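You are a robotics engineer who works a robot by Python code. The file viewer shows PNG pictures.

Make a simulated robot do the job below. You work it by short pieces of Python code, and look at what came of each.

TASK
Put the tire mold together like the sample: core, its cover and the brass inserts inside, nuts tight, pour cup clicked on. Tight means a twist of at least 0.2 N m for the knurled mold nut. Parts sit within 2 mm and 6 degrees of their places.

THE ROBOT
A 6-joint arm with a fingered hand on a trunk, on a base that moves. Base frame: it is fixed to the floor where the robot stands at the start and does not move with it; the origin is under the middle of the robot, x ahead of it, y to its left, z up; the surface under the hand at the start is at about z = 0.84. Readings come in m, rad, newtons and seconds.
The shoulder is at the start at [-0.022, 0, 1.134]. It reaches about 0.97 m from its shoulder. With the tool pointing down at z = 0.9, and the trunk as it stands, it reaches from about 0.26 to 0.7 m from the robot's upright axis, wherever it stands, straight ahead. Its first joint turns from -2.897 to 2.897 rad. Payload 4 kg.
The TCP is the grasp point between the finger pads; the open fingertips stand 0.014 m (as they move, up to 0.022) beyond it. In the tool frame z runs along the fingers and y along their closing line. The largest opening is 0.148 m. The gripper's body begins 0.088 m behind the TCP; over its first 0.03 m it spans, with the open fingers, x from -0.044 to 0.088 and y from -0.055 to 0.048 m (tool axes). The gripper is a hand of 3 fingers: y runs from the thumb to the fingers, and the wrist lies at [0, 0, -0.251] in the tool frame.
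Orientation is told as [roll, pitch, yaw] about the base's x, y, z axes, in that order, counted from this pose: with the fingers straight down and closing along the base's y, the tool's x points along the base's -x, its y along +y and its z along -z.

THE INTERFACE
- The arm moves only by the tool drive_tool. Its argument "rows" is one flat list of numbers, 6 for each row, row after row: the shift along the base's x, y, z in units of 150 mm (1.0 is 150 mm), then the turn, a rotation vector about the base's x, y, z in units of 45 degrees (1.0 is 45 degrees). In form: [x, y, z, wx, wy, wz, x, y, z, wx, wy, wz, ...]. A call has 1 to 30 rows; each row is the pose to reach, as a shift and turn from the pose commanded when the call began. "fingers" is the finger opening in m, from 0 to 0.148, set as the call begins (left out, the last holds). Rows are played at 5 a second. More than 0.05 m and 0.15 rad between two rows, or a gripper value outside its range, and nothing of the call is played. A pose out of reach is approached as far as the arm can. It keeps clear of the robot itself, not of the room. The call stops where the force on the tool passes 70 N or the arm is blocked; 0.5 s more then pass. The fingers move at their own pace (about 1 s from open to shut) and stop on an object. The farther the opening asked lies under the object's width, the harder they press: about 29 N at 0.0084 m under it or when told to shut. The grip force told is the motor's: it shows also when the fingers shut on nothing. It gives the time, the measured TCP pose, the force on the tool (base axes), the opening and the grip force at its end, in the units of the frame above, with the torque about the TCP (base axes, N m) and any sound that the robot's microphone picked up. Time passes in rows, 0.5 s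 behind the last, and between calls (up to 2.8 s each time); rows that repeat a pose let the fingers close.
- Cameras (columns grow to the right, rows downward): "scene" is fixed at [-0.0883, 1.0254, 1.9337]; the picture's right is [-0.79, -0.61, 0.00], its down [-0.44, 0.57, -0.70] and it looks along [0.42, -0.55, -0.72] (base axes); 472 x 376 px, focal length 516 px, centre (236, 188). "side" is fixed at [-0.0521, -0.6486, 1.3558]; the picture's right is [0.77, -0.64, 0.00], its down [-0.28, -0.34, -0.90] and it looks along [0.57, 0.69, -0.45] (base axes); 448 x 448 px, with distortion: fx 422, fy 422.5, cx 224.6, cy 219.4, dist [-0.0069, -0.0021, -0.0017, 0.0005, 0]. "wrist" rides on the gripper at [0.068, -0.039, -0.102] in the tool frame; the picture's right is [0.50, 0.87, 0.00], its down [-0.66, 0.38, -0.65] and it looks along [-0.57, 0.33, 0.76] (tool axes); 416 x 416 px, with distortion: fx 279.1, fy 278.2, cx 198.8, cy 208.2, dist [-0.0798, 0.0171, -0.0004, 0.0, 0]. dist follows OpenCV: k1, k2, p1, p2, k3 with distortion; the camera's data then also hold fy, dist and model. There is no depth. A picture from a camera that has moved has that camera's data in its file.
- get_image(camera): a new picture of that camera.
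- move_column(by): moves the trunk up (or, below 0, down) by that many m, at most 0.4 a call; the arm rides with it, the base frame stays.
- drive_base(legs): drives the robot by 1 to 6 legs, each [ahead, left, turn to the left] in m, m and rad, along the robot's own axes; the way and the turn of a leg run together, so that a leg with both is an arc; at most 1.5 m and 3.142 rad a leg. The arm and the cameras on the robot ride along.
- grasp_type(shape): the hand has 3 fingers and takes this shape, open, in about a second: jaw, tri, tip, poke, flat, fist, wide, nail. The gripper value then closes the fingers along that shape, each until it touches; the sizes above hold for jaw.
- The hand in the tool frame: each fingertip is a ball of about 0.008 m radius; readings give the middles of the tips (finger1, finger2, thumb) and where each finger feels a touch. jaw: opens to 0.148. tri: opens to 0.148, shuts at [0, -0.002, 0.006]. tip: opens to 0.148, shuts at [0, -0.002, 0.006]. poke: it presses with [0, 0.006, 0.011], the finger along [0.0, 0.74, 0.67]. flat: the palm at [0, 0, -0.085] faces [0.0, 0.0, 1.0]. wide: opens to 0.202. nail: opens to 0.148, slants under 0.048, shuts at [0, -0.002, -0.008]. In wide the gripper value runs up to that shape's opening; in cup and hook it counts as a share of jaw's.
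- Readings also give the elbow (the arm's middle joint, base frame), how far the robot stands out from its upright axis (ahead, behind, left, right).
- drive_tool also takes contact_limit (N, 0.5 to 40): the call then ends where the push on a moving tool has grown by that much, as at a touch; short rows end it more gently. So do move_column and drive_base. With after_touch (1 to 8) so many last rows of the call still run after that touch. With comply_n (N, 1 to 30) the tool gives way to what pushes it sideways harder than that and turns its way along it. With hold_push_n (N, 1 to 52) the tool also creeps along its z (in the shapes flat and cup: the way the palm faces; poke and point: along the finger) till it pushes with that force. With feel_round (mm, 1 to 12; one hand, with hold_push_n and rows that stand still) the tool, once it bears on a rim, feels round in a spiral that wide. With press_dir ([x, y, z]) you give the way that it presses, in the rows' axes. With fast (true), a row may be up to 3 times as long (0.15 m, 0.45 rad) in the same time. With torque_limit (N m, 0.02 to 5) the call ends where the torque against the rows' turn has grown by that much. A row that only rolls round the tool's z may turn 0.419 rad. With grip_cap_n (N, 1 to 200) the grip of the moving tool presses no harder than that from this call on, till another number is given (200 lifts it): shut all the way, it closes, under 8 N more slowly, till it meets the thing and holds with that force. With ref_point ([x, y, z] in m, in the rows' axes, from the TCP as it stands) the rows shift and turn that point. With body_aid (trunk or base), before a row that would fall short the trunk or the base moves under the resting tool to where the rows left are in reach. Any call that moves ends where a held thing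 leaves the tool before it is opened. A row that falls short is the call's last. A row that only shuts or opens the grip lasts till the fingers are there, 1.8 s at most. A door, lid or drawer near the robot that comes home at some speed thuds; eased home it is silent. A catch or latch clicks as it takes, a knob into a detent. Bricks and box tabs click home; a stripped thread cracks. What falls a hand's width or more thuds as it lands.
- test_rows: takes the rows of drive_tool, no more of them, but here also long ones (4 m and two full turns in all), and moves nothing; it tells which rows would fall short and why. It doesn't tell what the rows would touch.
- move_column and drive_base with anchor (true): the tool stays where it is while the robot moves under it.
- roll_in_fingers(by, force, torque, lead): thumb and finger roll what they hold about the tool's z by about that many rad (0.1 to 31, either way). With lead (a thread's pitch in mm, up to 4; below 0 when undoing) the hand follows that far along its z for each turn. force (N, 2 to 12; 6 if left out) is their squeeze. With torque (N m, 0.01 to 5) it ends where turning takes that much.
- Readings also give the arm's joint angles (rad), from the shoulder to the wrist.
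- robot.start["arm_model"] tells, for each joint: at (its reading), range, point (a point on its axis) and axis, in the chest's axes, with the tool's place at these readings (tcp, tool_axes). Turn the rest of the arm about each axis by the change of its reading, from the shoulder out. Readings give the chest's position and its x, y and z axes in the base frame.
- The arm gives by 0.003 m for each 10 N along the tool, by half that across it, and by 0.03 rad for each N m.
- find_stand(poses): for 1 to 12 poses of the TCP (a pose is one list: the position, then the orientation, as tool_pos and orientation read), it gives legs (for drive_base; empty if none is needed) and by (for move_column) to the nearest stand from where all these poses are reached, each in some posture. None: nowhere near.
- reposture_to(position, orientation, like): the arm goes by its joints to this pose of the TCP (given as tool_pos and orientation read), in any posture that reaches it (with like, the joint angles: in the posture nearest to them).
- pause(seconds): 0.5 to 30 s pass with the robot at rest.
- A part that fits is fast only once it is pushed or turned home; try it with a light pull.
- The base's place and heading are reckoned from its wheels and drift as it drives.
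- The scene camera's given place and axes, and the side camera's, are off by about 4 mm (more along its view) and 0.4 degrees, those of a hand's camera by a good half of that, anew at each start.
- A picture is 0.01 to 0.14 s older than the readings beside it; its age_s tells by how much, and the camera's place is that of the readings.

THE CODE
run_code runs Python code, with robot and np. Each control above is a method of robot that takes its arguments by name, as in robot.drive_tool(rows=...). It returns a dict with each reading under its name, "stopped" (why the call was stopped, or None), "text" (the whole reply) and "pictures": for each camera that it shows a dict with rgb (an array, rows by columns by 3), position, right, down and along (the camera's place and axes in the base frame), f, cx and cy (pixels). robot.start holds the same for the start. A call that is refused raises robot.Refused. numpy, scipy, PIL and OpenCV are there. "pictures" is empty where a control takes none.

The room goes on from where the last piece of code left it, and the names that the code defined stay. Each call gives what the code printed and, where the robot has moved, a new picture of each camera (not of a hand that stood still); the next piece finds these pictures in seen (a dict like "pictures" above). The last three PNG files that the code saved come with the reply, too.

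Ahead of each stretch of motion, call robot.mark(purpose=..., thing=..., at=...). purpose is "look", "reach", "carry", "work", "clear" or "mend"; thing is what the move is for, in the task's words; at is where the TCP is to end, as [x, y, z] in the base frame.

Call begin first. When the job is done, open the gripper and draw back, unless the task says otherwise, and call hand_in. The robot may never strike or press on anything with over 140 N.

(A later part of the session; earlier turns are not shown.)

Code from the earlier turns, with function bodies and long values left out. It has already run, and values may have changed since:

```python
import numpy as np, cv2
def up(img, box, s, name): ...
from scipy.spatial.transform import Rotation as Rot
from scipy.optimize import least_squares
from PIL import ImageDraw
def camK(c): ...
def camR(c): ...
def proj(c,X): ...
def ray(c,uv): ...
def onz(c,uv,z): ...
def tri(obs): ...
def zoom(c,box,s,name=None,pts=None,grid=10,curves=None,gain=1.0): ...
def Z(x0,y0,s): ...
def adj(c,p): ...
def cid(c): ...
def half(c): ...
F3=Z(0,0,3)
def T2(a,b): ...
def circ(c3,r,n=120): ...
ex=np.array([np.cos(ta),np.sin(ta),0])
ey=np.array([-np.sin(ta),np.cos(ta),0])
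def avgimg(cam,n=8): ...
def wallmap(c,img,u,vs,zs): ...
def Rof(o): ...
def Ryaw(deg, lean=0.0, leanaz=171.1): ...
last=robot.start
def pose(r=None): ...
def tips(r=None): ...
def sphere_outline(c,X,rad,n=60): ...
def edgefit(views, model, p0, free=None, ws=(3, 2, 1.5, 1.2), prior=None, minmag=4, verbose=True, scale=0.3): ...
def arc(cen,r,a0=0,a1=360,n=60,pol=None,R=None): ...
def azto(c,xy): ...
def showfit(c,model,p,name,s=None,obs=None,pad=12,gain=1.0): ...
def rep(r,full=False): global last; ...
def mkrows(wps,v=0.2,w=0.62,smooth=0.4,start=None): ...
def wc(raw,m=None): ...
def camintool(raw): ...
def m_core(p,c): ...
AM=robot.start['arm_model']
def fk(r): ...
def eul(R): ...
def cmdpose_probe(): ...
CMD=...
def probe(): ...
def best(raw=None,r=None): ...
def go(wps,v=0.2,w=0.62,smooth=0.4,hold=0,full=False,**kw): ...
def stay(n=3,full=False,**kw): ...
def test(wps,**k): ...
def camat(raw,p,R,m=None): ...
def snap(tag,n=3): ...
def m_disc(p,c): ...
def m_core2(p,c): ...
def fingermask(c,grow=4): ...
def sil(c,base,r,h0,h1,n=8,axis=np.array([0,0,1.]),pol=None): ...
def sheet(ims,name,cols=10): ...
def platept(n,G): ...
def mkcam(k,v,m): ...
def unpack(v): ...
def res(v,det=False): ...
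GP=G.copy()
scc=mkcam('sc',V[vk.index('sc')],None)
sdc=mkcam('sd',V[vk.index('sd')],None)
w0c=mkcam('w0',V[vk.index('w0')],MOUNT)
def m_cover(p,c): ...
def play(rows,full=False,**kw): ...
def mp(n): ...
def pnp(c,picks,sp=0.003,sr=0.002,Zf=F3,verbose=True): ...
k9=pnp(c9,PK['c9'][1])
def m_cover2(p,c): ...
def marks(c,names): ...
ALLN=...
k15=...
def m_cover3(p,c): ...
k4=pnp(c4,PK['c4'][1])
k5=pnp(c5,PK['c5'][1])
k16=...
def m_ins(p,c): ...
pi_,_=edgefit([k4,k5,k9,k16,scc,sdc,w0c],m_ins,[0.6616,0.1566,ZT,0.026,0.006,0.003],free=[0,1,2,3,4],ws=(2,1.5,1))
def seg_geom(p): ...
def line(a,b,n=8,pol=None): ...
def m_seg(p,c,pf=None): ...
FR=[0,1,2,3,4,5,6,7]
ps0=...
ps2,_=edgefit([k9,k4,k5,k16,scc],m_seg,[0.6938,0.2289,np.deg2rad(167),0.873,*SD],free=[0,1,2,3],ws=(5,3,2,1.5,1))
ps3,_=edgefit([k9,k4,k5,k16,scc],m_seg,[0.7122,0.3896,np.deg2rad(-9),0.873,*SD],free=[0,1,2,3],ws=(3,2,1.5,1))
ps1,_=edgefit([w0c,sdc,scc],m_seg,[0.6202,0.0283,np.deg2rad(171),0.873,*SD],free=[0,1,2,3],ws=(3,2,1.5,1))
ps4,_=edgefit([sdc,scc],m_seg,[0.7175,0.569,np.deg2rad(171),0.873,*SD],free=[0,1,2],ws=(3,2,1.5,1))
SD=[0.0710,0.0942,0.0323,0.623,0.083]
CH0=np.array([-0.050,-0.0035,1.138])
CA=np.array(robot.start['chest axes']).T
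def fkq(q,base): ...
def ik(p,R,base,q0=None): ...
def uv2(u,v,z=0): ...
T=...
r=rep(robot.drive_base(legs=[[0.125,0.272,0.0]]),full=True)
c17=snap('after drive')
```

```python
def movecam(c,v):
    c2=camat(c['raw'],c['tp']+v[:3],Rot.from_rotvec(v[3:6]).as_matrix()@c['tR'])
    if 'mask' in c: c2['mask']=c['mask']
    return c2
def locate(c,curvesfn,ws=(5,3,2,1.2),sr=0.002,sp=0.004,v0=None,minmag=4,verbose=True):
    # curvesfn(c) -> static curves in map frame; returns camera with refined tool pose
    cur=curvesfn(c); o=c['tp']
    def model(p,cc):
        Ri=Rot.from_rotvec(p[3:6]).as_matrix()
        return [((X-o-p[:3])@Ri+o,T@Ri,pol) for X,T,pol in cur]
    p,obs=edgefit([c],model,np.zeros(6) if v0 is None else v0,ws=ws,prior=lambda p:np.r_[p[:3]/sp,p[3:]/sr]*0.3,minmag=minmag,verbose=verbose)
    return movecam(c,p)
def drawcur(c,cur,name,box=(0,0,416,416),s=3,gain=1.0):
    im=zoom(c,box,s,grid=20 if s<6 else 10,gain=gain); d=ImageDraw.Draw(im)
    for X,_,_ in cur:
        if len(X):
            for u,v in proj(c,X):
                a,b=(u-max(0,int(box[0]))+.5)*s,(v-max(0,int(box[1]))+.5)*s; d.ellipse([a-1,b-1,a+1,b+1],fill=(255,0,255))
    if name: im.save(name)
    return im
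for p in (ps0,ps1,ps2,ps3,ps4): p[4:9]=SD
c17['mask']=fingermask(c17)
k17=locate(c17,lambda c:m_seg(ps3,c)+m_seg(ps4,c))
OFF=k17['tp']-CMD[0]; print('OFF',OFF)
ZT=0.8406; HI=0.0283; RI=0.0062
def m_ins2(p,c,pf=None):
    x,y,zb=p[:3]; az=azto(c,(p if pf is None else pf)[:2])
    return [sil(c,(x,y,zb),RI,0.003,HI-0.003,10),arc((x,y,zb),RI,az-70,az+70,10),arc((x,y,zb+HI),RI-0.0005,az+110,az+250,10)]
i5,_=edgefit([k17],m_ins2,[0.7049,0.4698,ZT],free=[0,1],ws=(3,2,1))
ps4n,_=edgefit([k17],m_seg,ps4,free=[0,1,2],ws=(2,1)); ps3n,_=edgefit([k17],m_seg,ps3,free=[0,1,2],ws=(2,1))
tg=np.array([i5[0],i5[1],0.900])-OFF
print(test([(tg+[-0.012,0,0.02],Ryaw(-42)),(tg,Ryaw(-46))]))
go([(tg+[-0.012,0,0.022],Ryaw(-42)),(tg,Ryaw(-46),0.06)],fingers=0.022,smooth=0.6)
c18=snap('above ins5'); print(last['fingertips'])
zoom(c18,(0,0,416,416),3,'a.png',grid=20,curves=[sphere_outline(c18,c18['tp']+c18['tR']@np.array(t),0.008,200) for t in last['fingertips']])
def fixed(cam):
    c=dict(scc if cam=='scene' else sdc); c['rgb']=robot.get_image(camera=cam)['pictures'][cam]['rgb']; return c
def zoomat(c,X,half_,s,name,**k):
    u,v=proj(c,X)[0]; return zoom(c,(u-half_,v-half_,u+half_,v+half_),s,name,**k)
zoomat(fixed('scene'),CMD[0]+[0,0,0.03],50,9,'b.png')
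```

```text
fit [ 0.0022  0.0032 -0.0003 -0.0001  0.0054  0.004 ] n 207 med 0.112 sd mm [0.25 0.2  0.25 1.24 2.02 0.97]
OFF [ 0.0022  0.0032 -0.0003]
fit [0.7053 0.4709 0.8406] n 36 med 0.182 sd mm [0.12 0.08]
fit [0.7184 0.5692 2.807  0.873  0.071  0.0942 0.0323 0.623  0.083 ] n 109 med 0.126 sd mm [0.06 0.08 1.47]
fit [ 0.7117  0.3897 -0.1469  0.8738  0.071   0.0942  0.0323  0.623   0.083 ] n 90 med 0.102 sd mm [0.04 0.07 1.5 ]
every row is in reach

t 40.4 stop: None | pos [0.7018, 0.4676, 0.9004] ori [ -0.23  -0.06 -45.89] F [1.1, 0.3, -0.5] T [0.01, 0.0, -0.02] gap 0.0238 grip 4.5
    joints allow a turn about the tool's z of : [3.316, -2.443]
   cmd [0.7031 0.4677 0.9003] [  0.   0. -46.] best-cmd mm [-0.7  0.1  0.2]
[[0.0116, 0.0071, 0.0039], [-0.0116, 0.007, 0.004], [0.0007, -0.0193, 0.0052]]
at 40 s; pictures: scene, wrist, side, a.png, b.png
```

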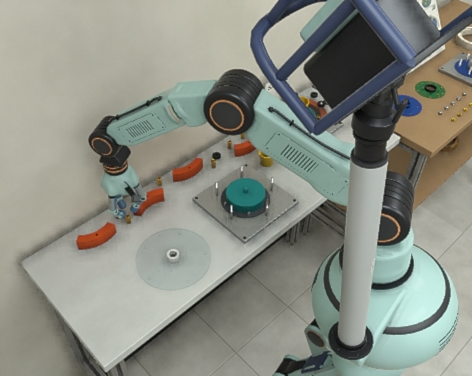

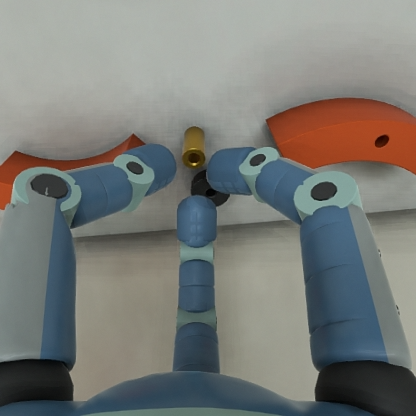

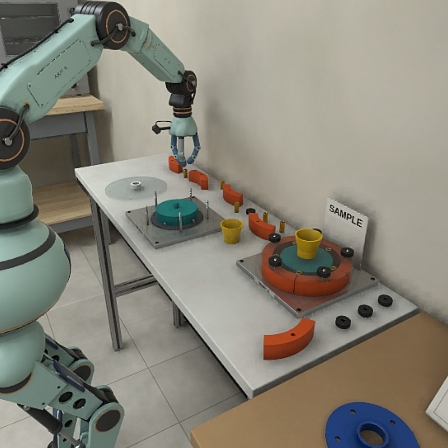

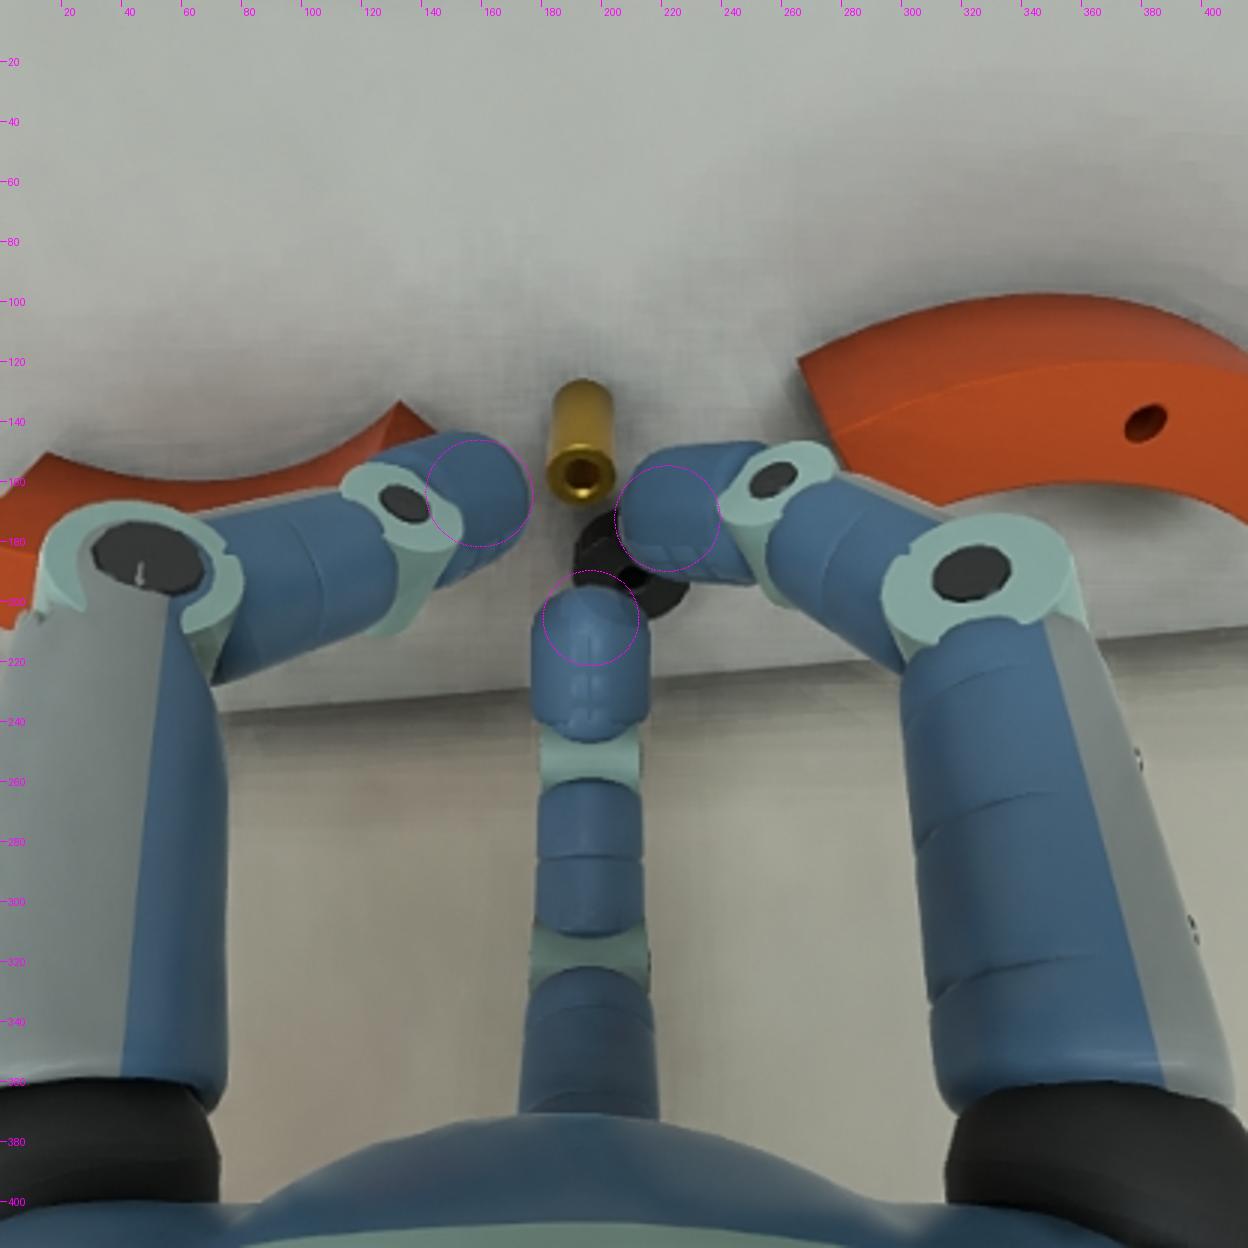

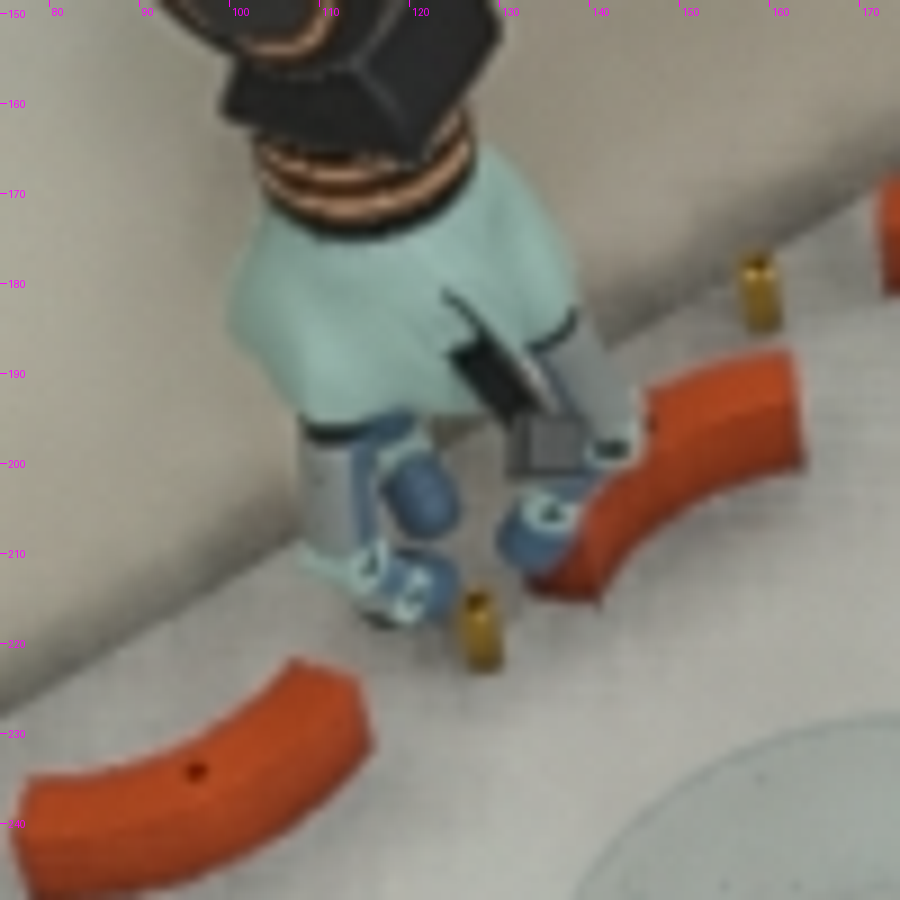

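```python
rep(robot.pause(seconds=0.5)); print(last['fingertips'])
c18=snap('above ins5'); c18['mask']=fingermask(c18,2)
k18=locate(movecam(c18,np.r_[OFF,0,0,0]),lambda c:m_seg(ps3n,c)+m_seg(ps4n,c))
j5,_=edgefit([k18],m_ins2,i5,free=[0,1],ws=(3,2,1))
j5b,_=edgefit([k18],m_ins2,i5,free=[0,1,2],ws=(3,2,1))
print('insert - tool',j5-k18['tp'],j5b-k18['tp'],'tool-cmd',k18['tp']-CMD[0])
zoom(c18,(110,100,280,260),7,'a.png',grid=20,curves=[sphere_outline(c18,c18['tp']+c18['tR']@np.array(t),0.008,200) for t in last['fingertips']]+[proj(k18,X) for X,_,_ in m_ins2(j5,k18)])
```

```text
t 40.9 stop: None | pos [0.702, 0.4676, 0.9005] ori [ -0.23  -0.06 -45.89] F [0.2, -1.0, 1.5] T [0.0, 0.0, 0.04] gap 0.0214 grip 0.0
    mean force : [-0.35, -0.02, 0.02]
[[0.0164, 0.0095, 0.0053], [-0.0157, 0.0093, 0.0056], [0.0005, -0.0189, 0.0062]]
fit [-0.0013  0.0019 -0.0004  0.0001  0.0062  0.0021] n 100 med 0.113 sd mm [0.15 0.09 0.16 1.16 2.04 0.66]
fit [0.7052 0.4705 0.8406] n 31 med 0.439 sd mm [0.09 0.08]
fit [0.7119 0.4685 0.8245] n 31 med 0.135 sd mm [0.36 0.13 0.73]
insert - tool [ 0.0012 -0.0023 -0.059 ] [ 0.0079 -0.0043 -0.0751] tool-cmd [ 0.0009  0.0051 -0.0007]
at 41 s; pictures: scene, wrist, side, a.png
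```

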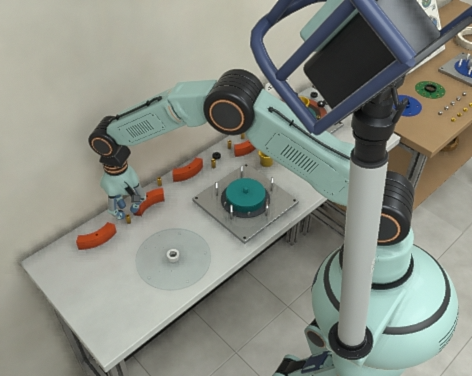

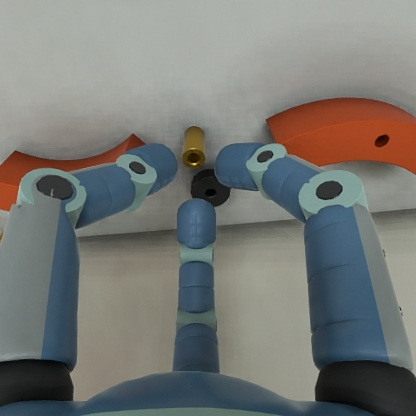

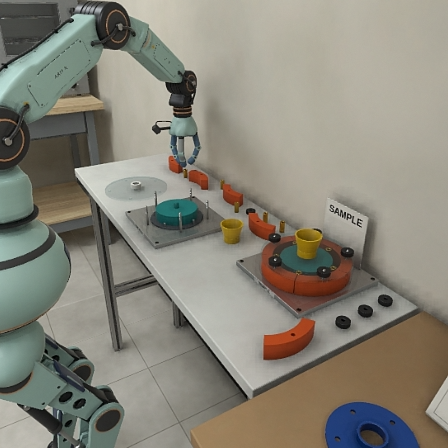

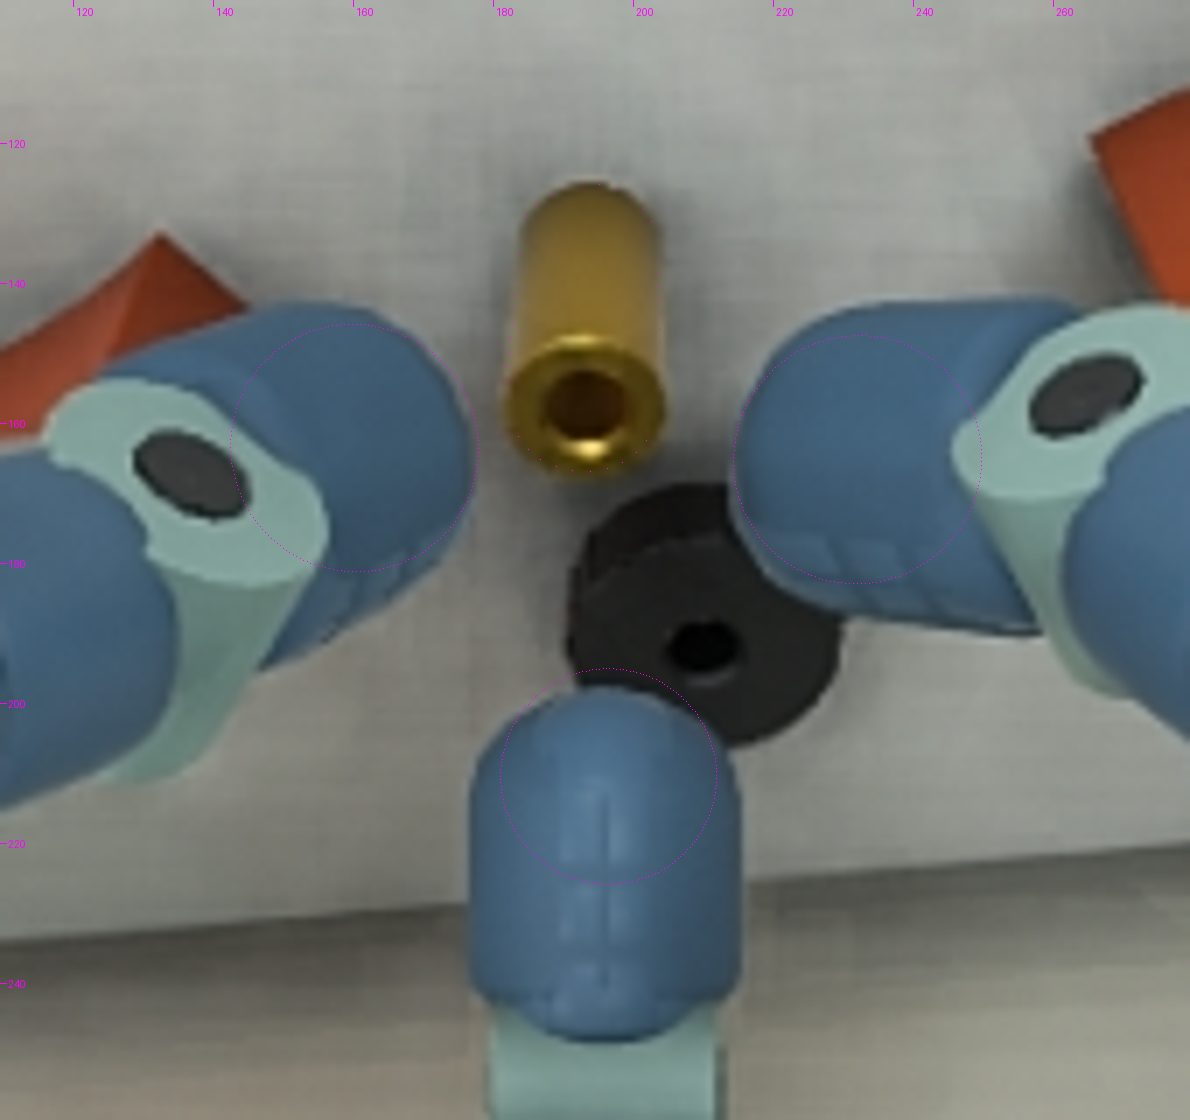

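```python
def m_insd(p,c,pf=None):
    x,y,zb,h,r,rt=p; az=azto(c,(p if pf is None else pf)[:2])
    return [sil(c,(x,y,zb),r,0.003,h-0.003,10),arc((x,y,zb),r,az-70,az+70,10),arc((x,y,zb+h),rt,az+110,az+250,10)]
dd,_=edgefit([k18,k17,k9,k5] [:2],m_insd,[*j5[:2],ZT,0.0283,0.006,0.0058],free=[0,1,3,4,5],ws=(2,1))
dd,_=edgefit([k18],m_insd,dd,free=[0,1,3,4],ws=(2,1))
GC=np.array([-0.0012,0.0004,0.006])   # apparent centre of the three tips, tool frame
def gripshift(k,X): return np.array(X)-(k['tp']+k['tR']@GC)
d=gripshift(k18,[dd[0],dd[1],ZT+0.0285-0.0035]); print(d)
go([(CMD[0]+[d[0],d[1],-0.012],None,0.05),(CMD[0]+d,None,0.03)],smooth=0.4)
c19=snap('at ins5'); c19['mask']=fingermask(c19,2)
k19=locate(movecam(c19,np.r_[k18['tp']-c18['tp'],0,0,0]),lambda c:m_seg(ps3n,c)+m_seg(ps4n,c))
print('left',gripshift(k19,[dd[0],dd[1],ZT+0.025]))
zoom(c19,(110,100,280,260),7,'a.png',grid=20,curves=[sphere_outline(c19,c19['tp']+c19['tR']@np.array(t),0.008,200) for t in last['fingertips']]+[proj(k19,X) for X,_,_ in m_insd(dd,k19)])
```

```text
fit [0.705  0.4708 0.8406 0.0282 0.0061 0.0067] n 75 med 0.179 sd mm [0.09 0.05 0.53 0.06 0.28]
fit [0.7047 0.4708 0.8406 0.0285 0.0058 0.0067] n 37 med 0.181 sd mm [0.1  0.07 0.29 0.07]
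[-0.0004 -0.0014 -0.028 ]
t 42.3 stop: None | pos [0.7021, 0.4663, 0.8718] ori [ -0.23  -0.06 -45.89] F [0.2, 1.1, 1.0] T [-0.01, 0.02, 0.01] gap 0.0217 grip 0.1
    joints allow a turn about the tool's z of : [3.316, -2.443]
   cmd [0.7027 0.4663 0.8723] [  0.   0. -46.] best-cmd mm [ 0.4  0.2 -0.1]
fit [ 0.0011  0.0002 -0.0001 -0.0046  0.0031  0.0002] n 59 med 0.088 sd mm [0.15 0.11 0.19 1.79 2.55 1.43]
left [-0.0011 -0.0002  0.0001]
at 42 s; pictures: scene, wrist, side, a.png
```

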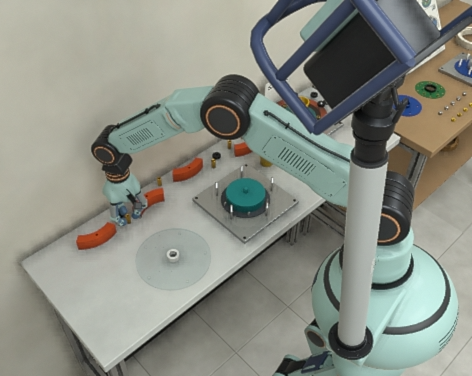

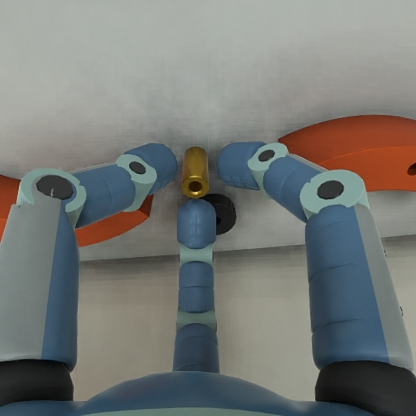

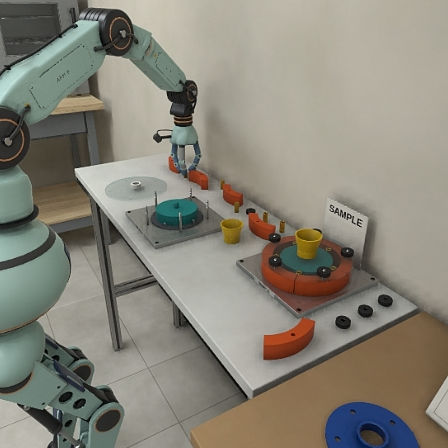

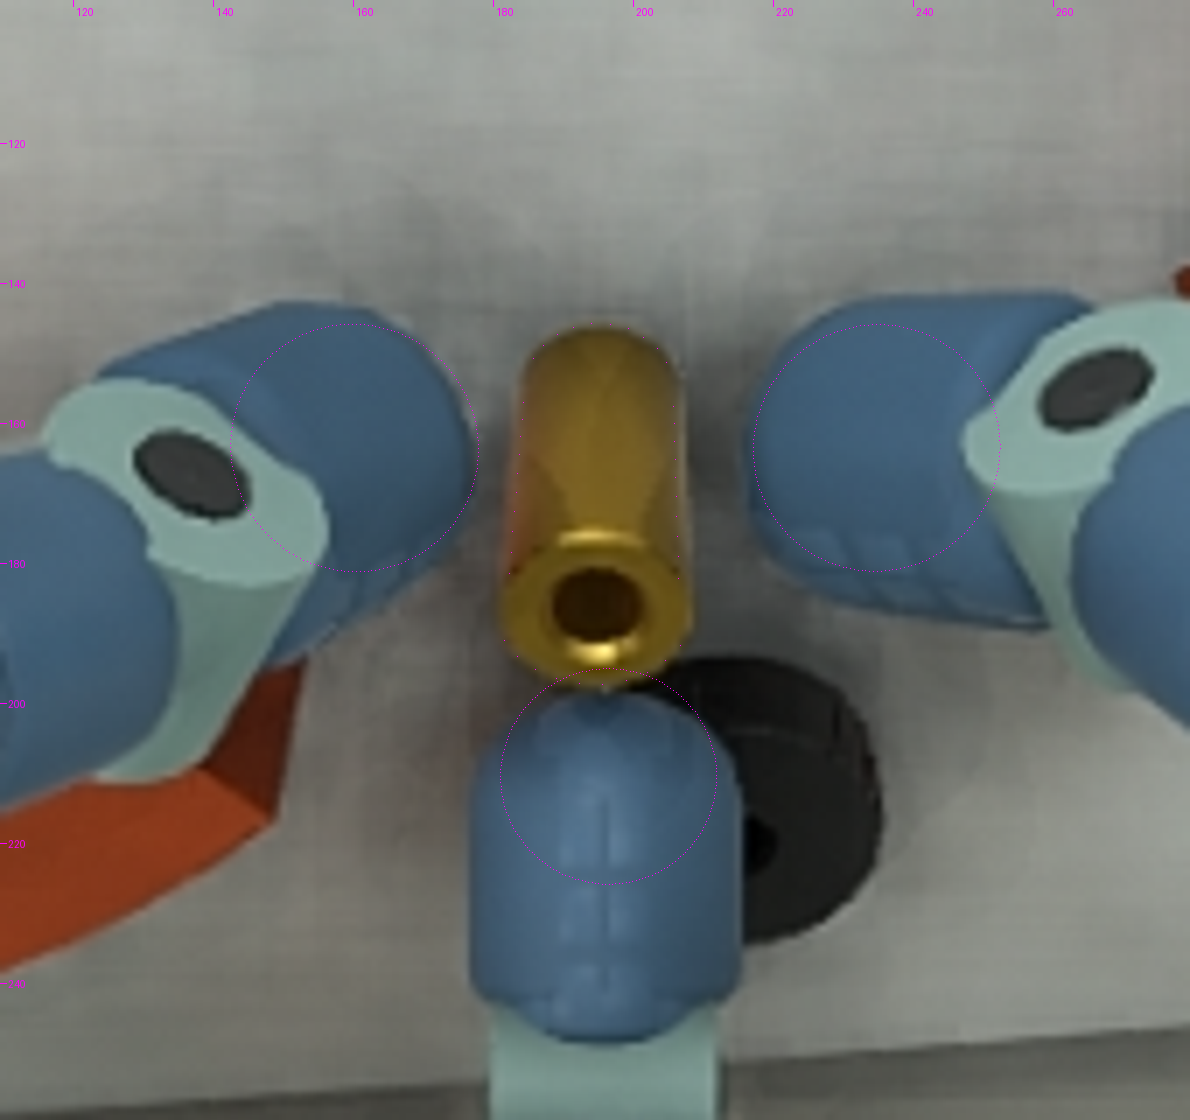

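```python
rows=np.zeros((6,6)); rows[:,:2]=np.array([-0.0008,-0.0005])/0.15
play(rows,fingers=0.0,grip_cap_n=6); print(last['fingertips'])
c20=snap('ins5 gripped')
zoom(c20,(140,120,250,240),9,'a.png',grid=20,curves=[sphere_outline(c20,c20['tp']+c20['tR']@np.array(t),0.008,200) for t in last['fingertips']])
```

```text
t 44.1 stop: None | pos [0.7009, 0.4663, 0.8717] ori [ -0.23  -0.06 -45.89] F [-0.2, 0.0, -0.1] T [0.0, 0.02, 0.0] gap 0.0088 grip 6.5
    mean force : [0.28, -0.14, -0.43]
    touch : [[0.0054, 0.0022, 0.0058], [-0.0062, 0.0031, 0.0064], [-0.0013, -0.0064, 0.0061]]
    joints allow a turn about the tool's z of : [3.316, -2.443]
   cmd [0.7019 0.4658 0.8723] [  0.   0. -46.] best-cmd mm [ 0.   0.2 -0.3]
[[0.0111, 0.006, 0.006], [-0.009, 0.0068, 0.0056], [-0.0004, -0.0121, 0.0062]]
at 44 s; pictures: scene, wrist, side, a.png
```

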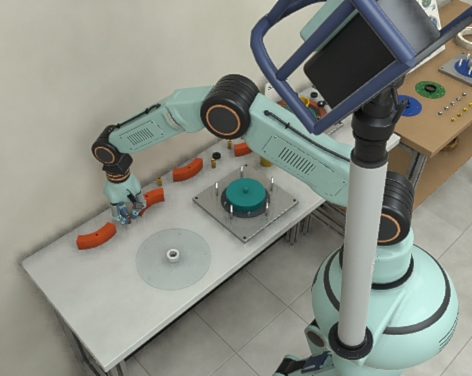

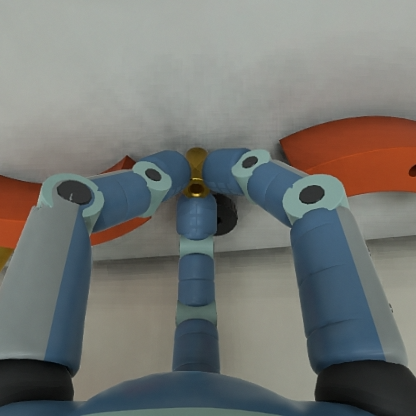

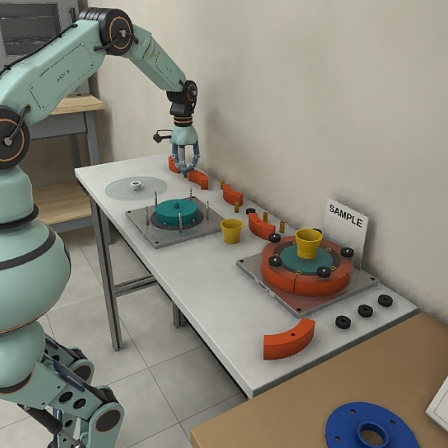

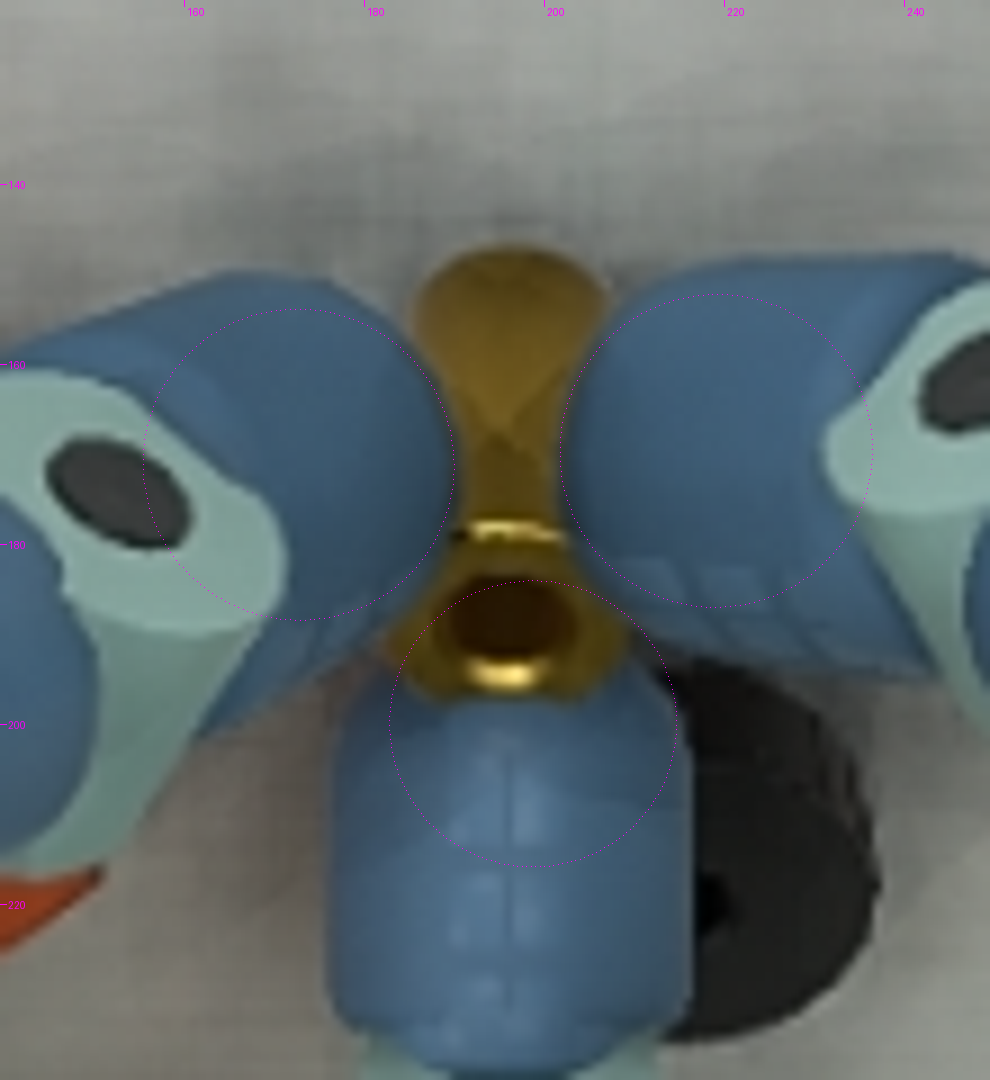

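```python
pin=mp('pin135'); robot.mark(purpose='carry',thing='brass insert',at=[pin[0],pin[1],0.895])
OFF=np.array([0.0017,0.0040,-0.0005])
p=CMD[0].copy(); R1=Ryaw(-15); tg=np.array([pin[0],pin[1],0.920])-R1@GC*[1,1,0]-OFF
go([(p+[0,0,0.015],None,0.06),(p+[-0.01,-0.005,0.07],None,0.15),(tg+[0.025,0.02,0.035],R1),(tg+[0,0,0.012],None,0.08),(tg,None,0.04)],smooth=0.6)
c21=snap('ins5 over pin'); c21['mask']=fingermask(c21,2)
zoom(c21,(0,0,416,416),3,'a.png',grid=20,pts=proj(movecam(c21,np.r_[OFF,0,0,0]),[mp(n) for n in ALLN]))
```

```text
t 48.0 stop: None | pos [0.447, 0.2539, 0.9204] ori [ -0.23   0.4  -15.18] F [0.2, 0.6, -0.6] T [-0.02, 0.0, 0.02] gap 0.0088 grip 6.1
    touch : [[0.0052, 0.0033, 0.0069], [-0.0063, 0.0029, 0.0059], [-0.0007, -0.0063, 0.0059]]
    joints allow a turn about the tool's z of : [4.363, -1.571]
   cmd [0.4495 0.2536 0.9205] [  0.   0. -15.] best-cmd mm [-1.1 -0.1  0.3]
at 48 s; pictures: scene, wrist, side, a.png
```

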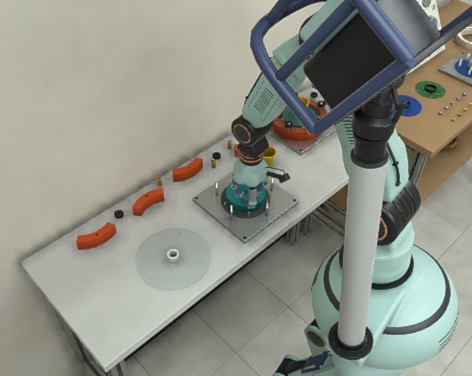

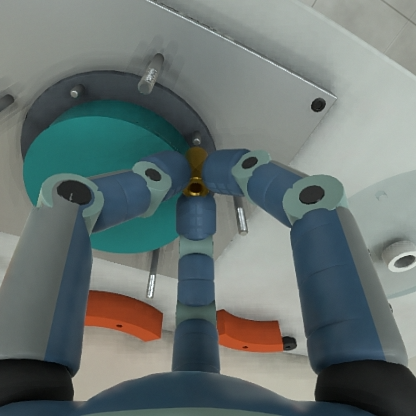

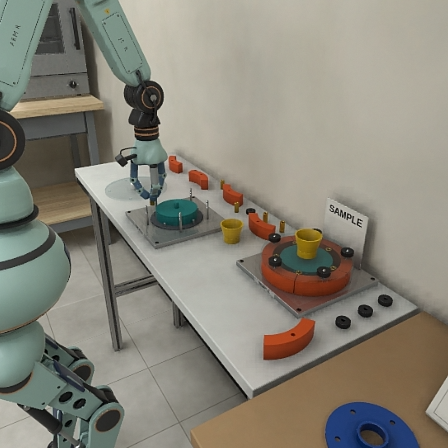

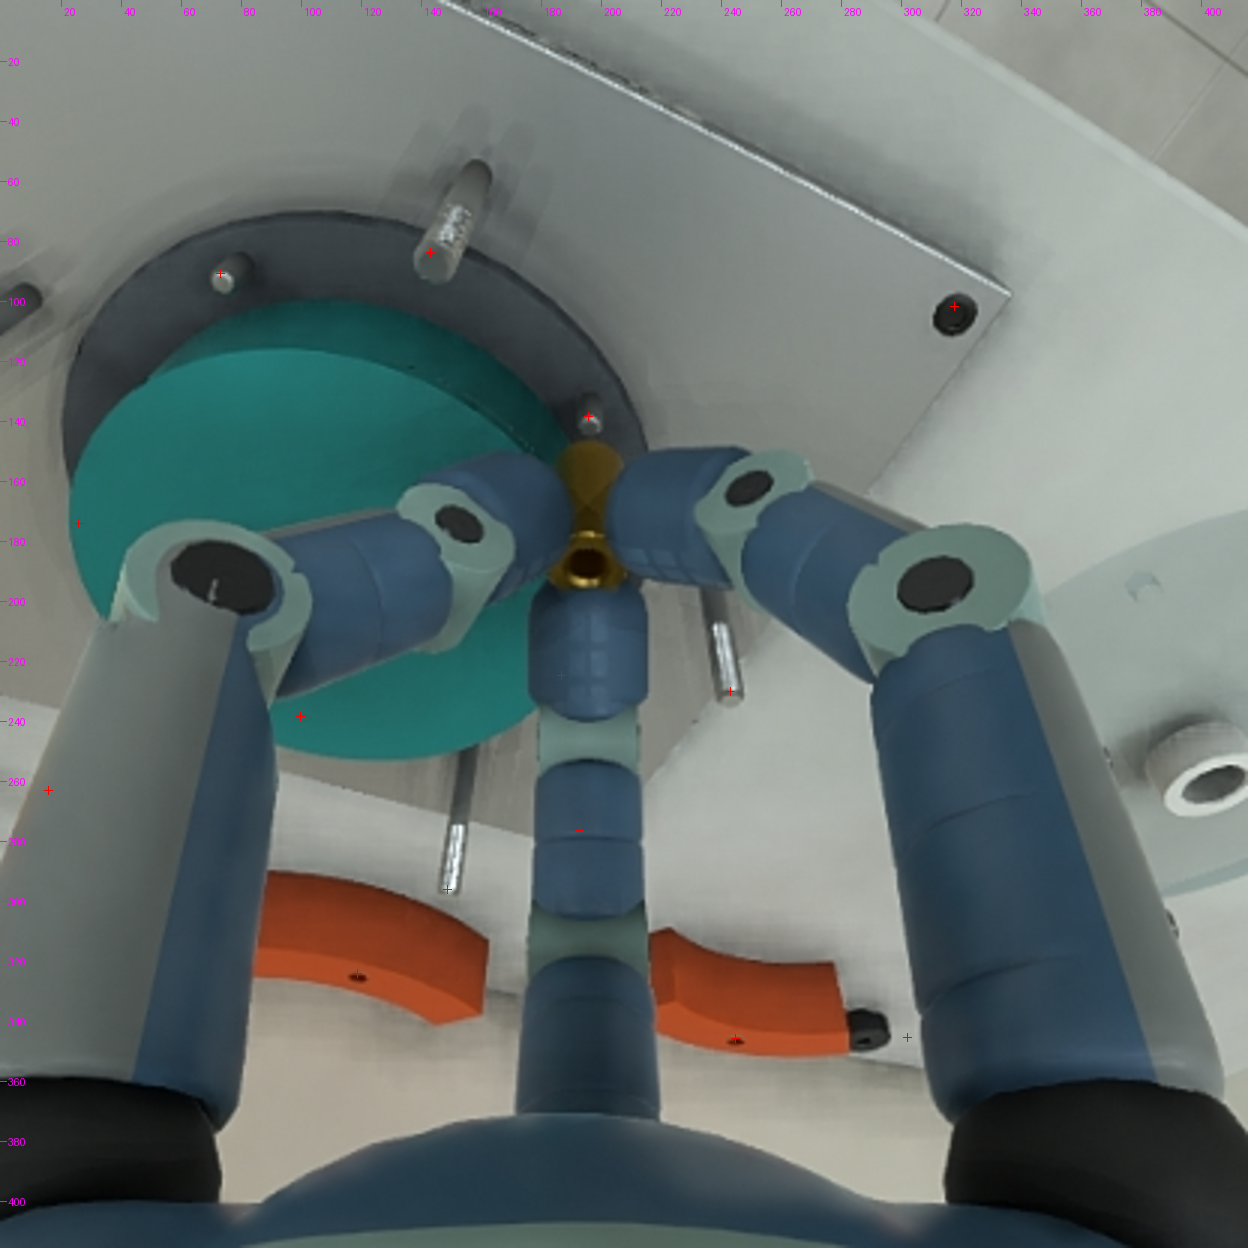

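```python
k21=pnp(movecam(c21,np.r_[OFF,0,0,0]),{'pin207':(223,282),'pin135':(590,425),'st171':(434,266),'scA':(955,314),'st99':(731,697),'st27':(449,888),'s2':(357,976),'s3':(736,1042)})
OCC=[('cyl',0.498,0.2128,0.0555,0.8557,0.8822)]
def visible(c,X,occ=None,eps=0.0015):
    C=c['position']; d=C-X; L=np.linalg.norm(d,axis=1); ok=np.ones(len(X),bool)
    ts=np.arange(eps,0.09,0.001); P=X[:,None]+(d/L[:,None])[:,None]*ts[None,:,None]
    for o in (OCC if occ is None else occ):
        if o[0]=='cyl':
            _,x,y,r,z0,z1=o; ok&=~((np.hypot(P[...,0]-x,P[...,1]-y)<r-0.0008)&(P[...,2]>z0)&(P[...,2]<z1-0.0003)).any(1)
        if o[0]=='seg':
            oo,R=seg_geom(o[1]); Q=(P-oo)@R; rr=np.hypot(Q[...,0],Q[...,1])
            ok&=~((rr>0.0715)&(rr<0.0938)&(np.abs(np.arctan2(Q[...,1],Q[...,0]))<0.62)&(Q[...,2]<-0.0003)&(Q[...,2]>-0.0323)).any(1)
    return ok
# dims: cover x,y,z,r | disc r, ztop | core r | stud r | screw r | plate half | 
PD=np.array([0.498,0.2128,0.8822,0.0551,0.071,0.8557,0.055,0.003,0.0045,0.110])
def plate_raw(c,D,cover=True):
    x,y,ph,Rs,zs,Rp,zp,Rsc,zpl,zcp=GP; az=azto(c,(x,y)); dist=np.hypot(*(c['position'][:2]-[x,y])); out=[]
    if cover: out.append(arc(D[:3],D[3],n=90))
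    w=np.rad2deg(np.arccos(min(1,0.071/dist))); 
    out.append(arc((x,y,D[5]),D[4],az+w+8,az+360-w-8,60))
    out.append(arc((x,y,zpl),D[4],az-w+4,az+w-4,int(w/3)) if w>12 else arc((x,y,zpl),D[4],0,1,0))
    w=np.rad2deg(np.arccos(min(1,0.055/dist))); out.append(arc((D[0],D[1],D[5]),D[6],az-w+4,az+w-4,int(w/3)) if w>12 else arc((x,y,zpl),D[4],0,1,0))
    for a in (27,99,171,243,315):
        b=mp('sb%d'%a); a2=azto(c,b); out.append(sil(c,b,D[7],0.003,0.050,12)); out.append(arc(b,D[7],a2-60,a2+60,5))
    for n in ('scA','scB','scC','scD'): out.append(arc(mp(n),D[8],n=14))
    return out
def arc(cen,r,a0=0,a1=360,n=60,pol=None,R=None):
    if n==0: return (np.zeros((0,3)),np.zeros((0,3)),None)
    a=np.deg2rad(np.linspace(a0,a1,n,endpoint=False)+(a1-a0)/n/2)
    U=np.c_[np.cos(a),np.sin(a),0*a]; T=np.c_[-np.sin(a),np.cos(a),0*a]
    if R is not None: U=U@R.T; T=T@R.T
    return (np.array(cen)+r*U,T,pol)
def infront(c,X):
    Y=(X-c['position'])@camR(c).T; return (Y[:,2]>0.02)&(np.hypot(Y[:,0],Y[:,1])<1.15*Y[:,2])
def cull(c,cur,ref=None,occ=None):
    out=[]
    for i,(X,T,pol) in enumerate(cur):
        Xr=X if ref is None else ref[i][0]
        if len(X): ok=visible(c,Xr,occ)&infront(c,Xr); X,T=X[ok],T[ok]
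        out.append((X,T,pol))
    return out
def plate_curves(c): return cull(c,plate_raw(c,PD))
_vc={}
def m_pd(p,c):
    if id(c) not in _vc: _vc[id(c)]=[visible(c,X)&infront(c,X) if len(X) else np.zeros(0,bool) for X,_,_ in plate_raw(c,PD)]
    return [(X[o],T[o],pol) for (X,T,pol),o in zip(plate_raw(c,p),_vc[id(c)])]
k21['mask']=c21['mask']
PDn,_=edgefit([k16,k21,k15],m_pd,PD,free=range(9),ws=(2,1.2))
PD=PDn
kk=locate(movecam(c21,np.r_[OFF,0,0,0]),plate_curves,ws=(5,3,2,1.2))
print(k21['tp'],kk['tp'],eul(k21['tR']),eul(kk['tR']))
drawcur(kk,plate_curves(kk),'a.png')
```

```text
pnp d(mm,mrad) [-1.46 -0.68 -0.26  0.17  0.03  0.62] res [0.18 0.32 0.24 0.25 0.29 1.73 0.36 0.35] sd [0.15 0.11 0.28]
fit [0.4974 0.2126 0.8829 0.0549 0.07   0.855  0.0541 0.0029 0.0045 0.11  ] n 555 med 0.209 sd mm [0.06 0.04 0.09 0.04 0.03 0.13 0.07 0.02 0.04]
fit [-0.0013 -0.0007 -0.0004 -0.0009  0.0019  0.0028] n 190 med 0.128 sd mm [0.05 0.04 0.07 0.62 0.91 0.37]
[0.4497 0.257  0.9197] [0.4499 0.257  0.9196] [ -0.2161   0.2428 -15.1325] [ -0.3056   0.3316 -15.0081]
at 48 s; pictures: a.png
```

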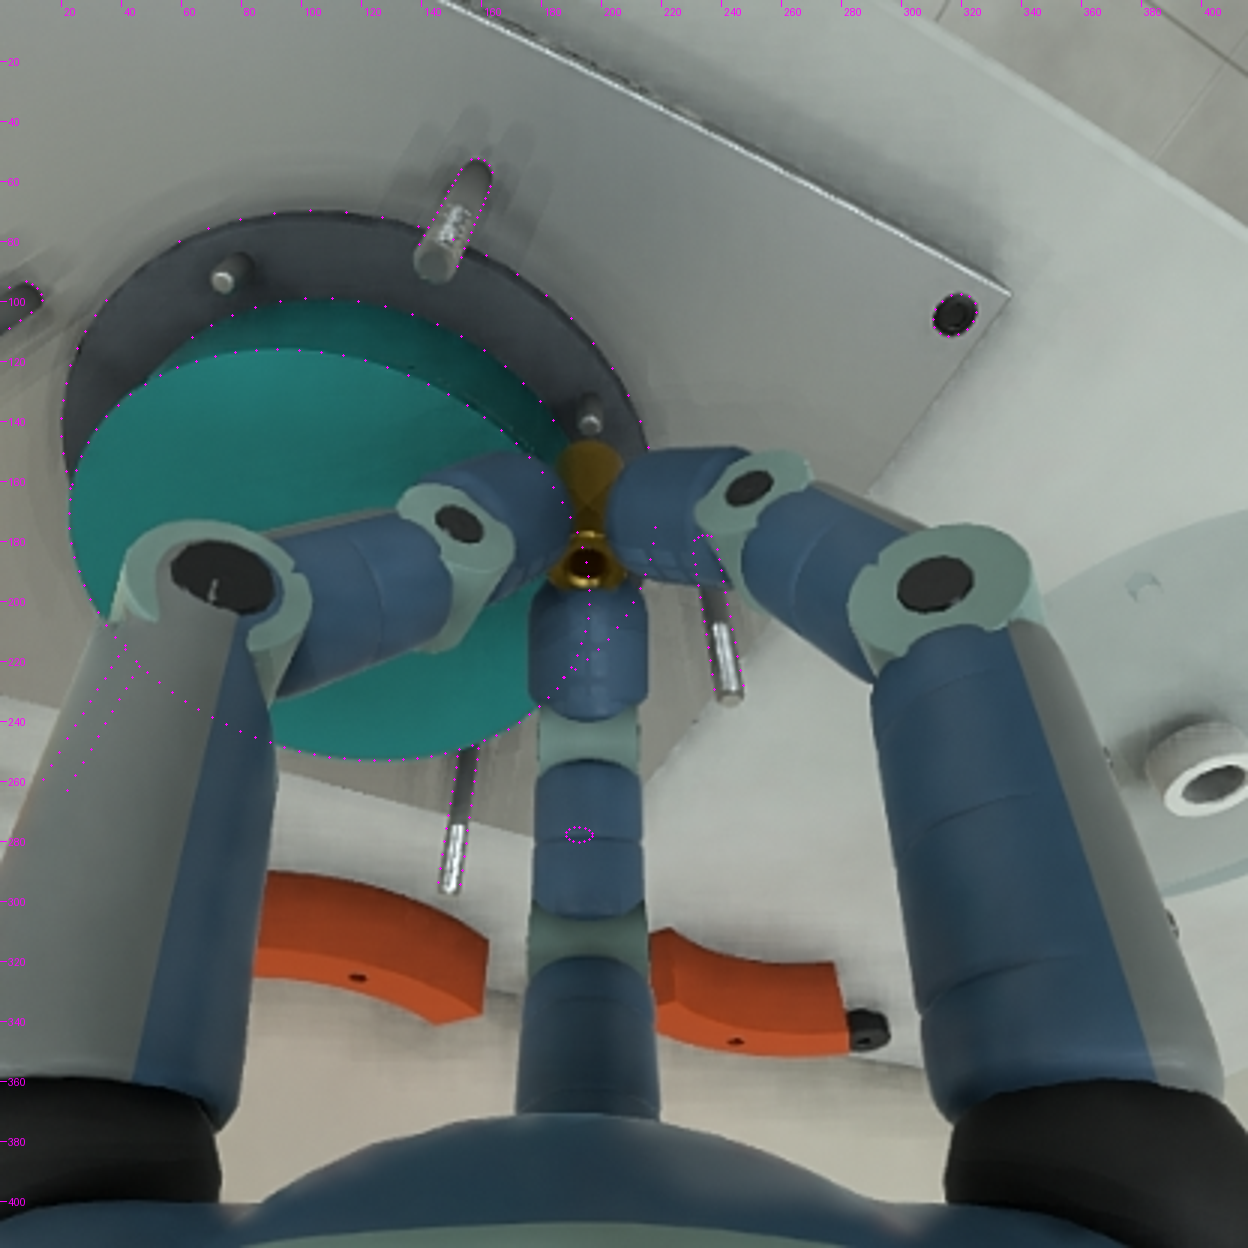

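```python
c20['mask']=fingermask(c20,1)
k20=locate(movecam(c20,np.r_[k19['tp']-c19['tp'],0,0,0]),lambda c:m_seg(ps3n,c)+m_seg(ps4n,c),ws=(3,2,1.2))
RI=0.0059; HI=0.0285
def toolcam(c):
    k=camat(c['raw'],np.zeros(3),np.eye(3)); return k     # camera in the tool frame
def m_insT(p,c):
    # tool frame: bottom centre p[:3], top centre p[3:5] ; z of the tool points down the insert
    b=np.array(p[:3]); t=np.array([p[3],p[4],0.]); t[2]=b[2]-np.sqrt(HI**2-np.sum((t[:2]-b[:2])**2)); ax=(b-t)/HI
    R=Rot.align_vectors([ax],[[0,0,1]])[0].as_matrix()
    return [arc(b,RI,-30-65,-30+65,16,R=R),arc(t+0.0006*ax,0.0032,-30-80,-30+80,12,R=R)]
def inhand(c,zb,p0=None,show=None):
    k=toolcam(c); p0=[-0.001,0.0004,zb,-0.001,0.0004] if p0 is None else p0
    p,_=edgefit([k],m_insT,p0,free=[0,1,3,4],ws=(3,2,1))
    if show: drawcur(k,m_insT(p,k),show,box=(170,130,225,205),s=14,gain=1.6)
    return p
b20=k20['tR'].T@(np.array([dd[0],dd[1],ZT])-k20['tp']); print('bottom in tool (from table)',b20)
h20=inhand(c20,b20[2]); h21=inhand(c21,b20[2],show='a.png')
bot=kk['tp']+kk['tR']@h21[:3]; print('bottom',bot,'pin',mp('pin135'),'need',mp('pin135')-bot)
print('pin seen at',onz(kk,F3(590,425),GP[6]))
zoom(kk,(180,120,215,155),24,'b.png',pts=proj(kk,mp('pin135')),gain=1.5,grid=5)
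```

```text
fit [ 0.0001 -0.0001 -0.0002 -0.0049  0.0066 -0.0001] n 80 med 0.102 sd mm [0.12 0.08 0.14 1.44 2.33 1.02]
bottom in tool (from table) [-0.0006  0.0007  0.0307]
fit [-0.0006  0.0006  0.0307 -0.0016  0.0009] n 28 med 0.184 sd mm [0.09 0.1  0.08 0.09]
fit [-0.0005  0.0002  0.0307 -0.0013  0.0005] n 27 med 0.108 sd mm [0.07 0.09 0.07 0.08]
bottom [0.4502 0.2569 0.8888] pin [0.4525 0.2577 0.8668] need [ 0.0022  0.0008 -0.022 ]
pin seen at [[0.4527 0.2577 0.8668]]
at 48 s; pictures: a.png, b.png
```

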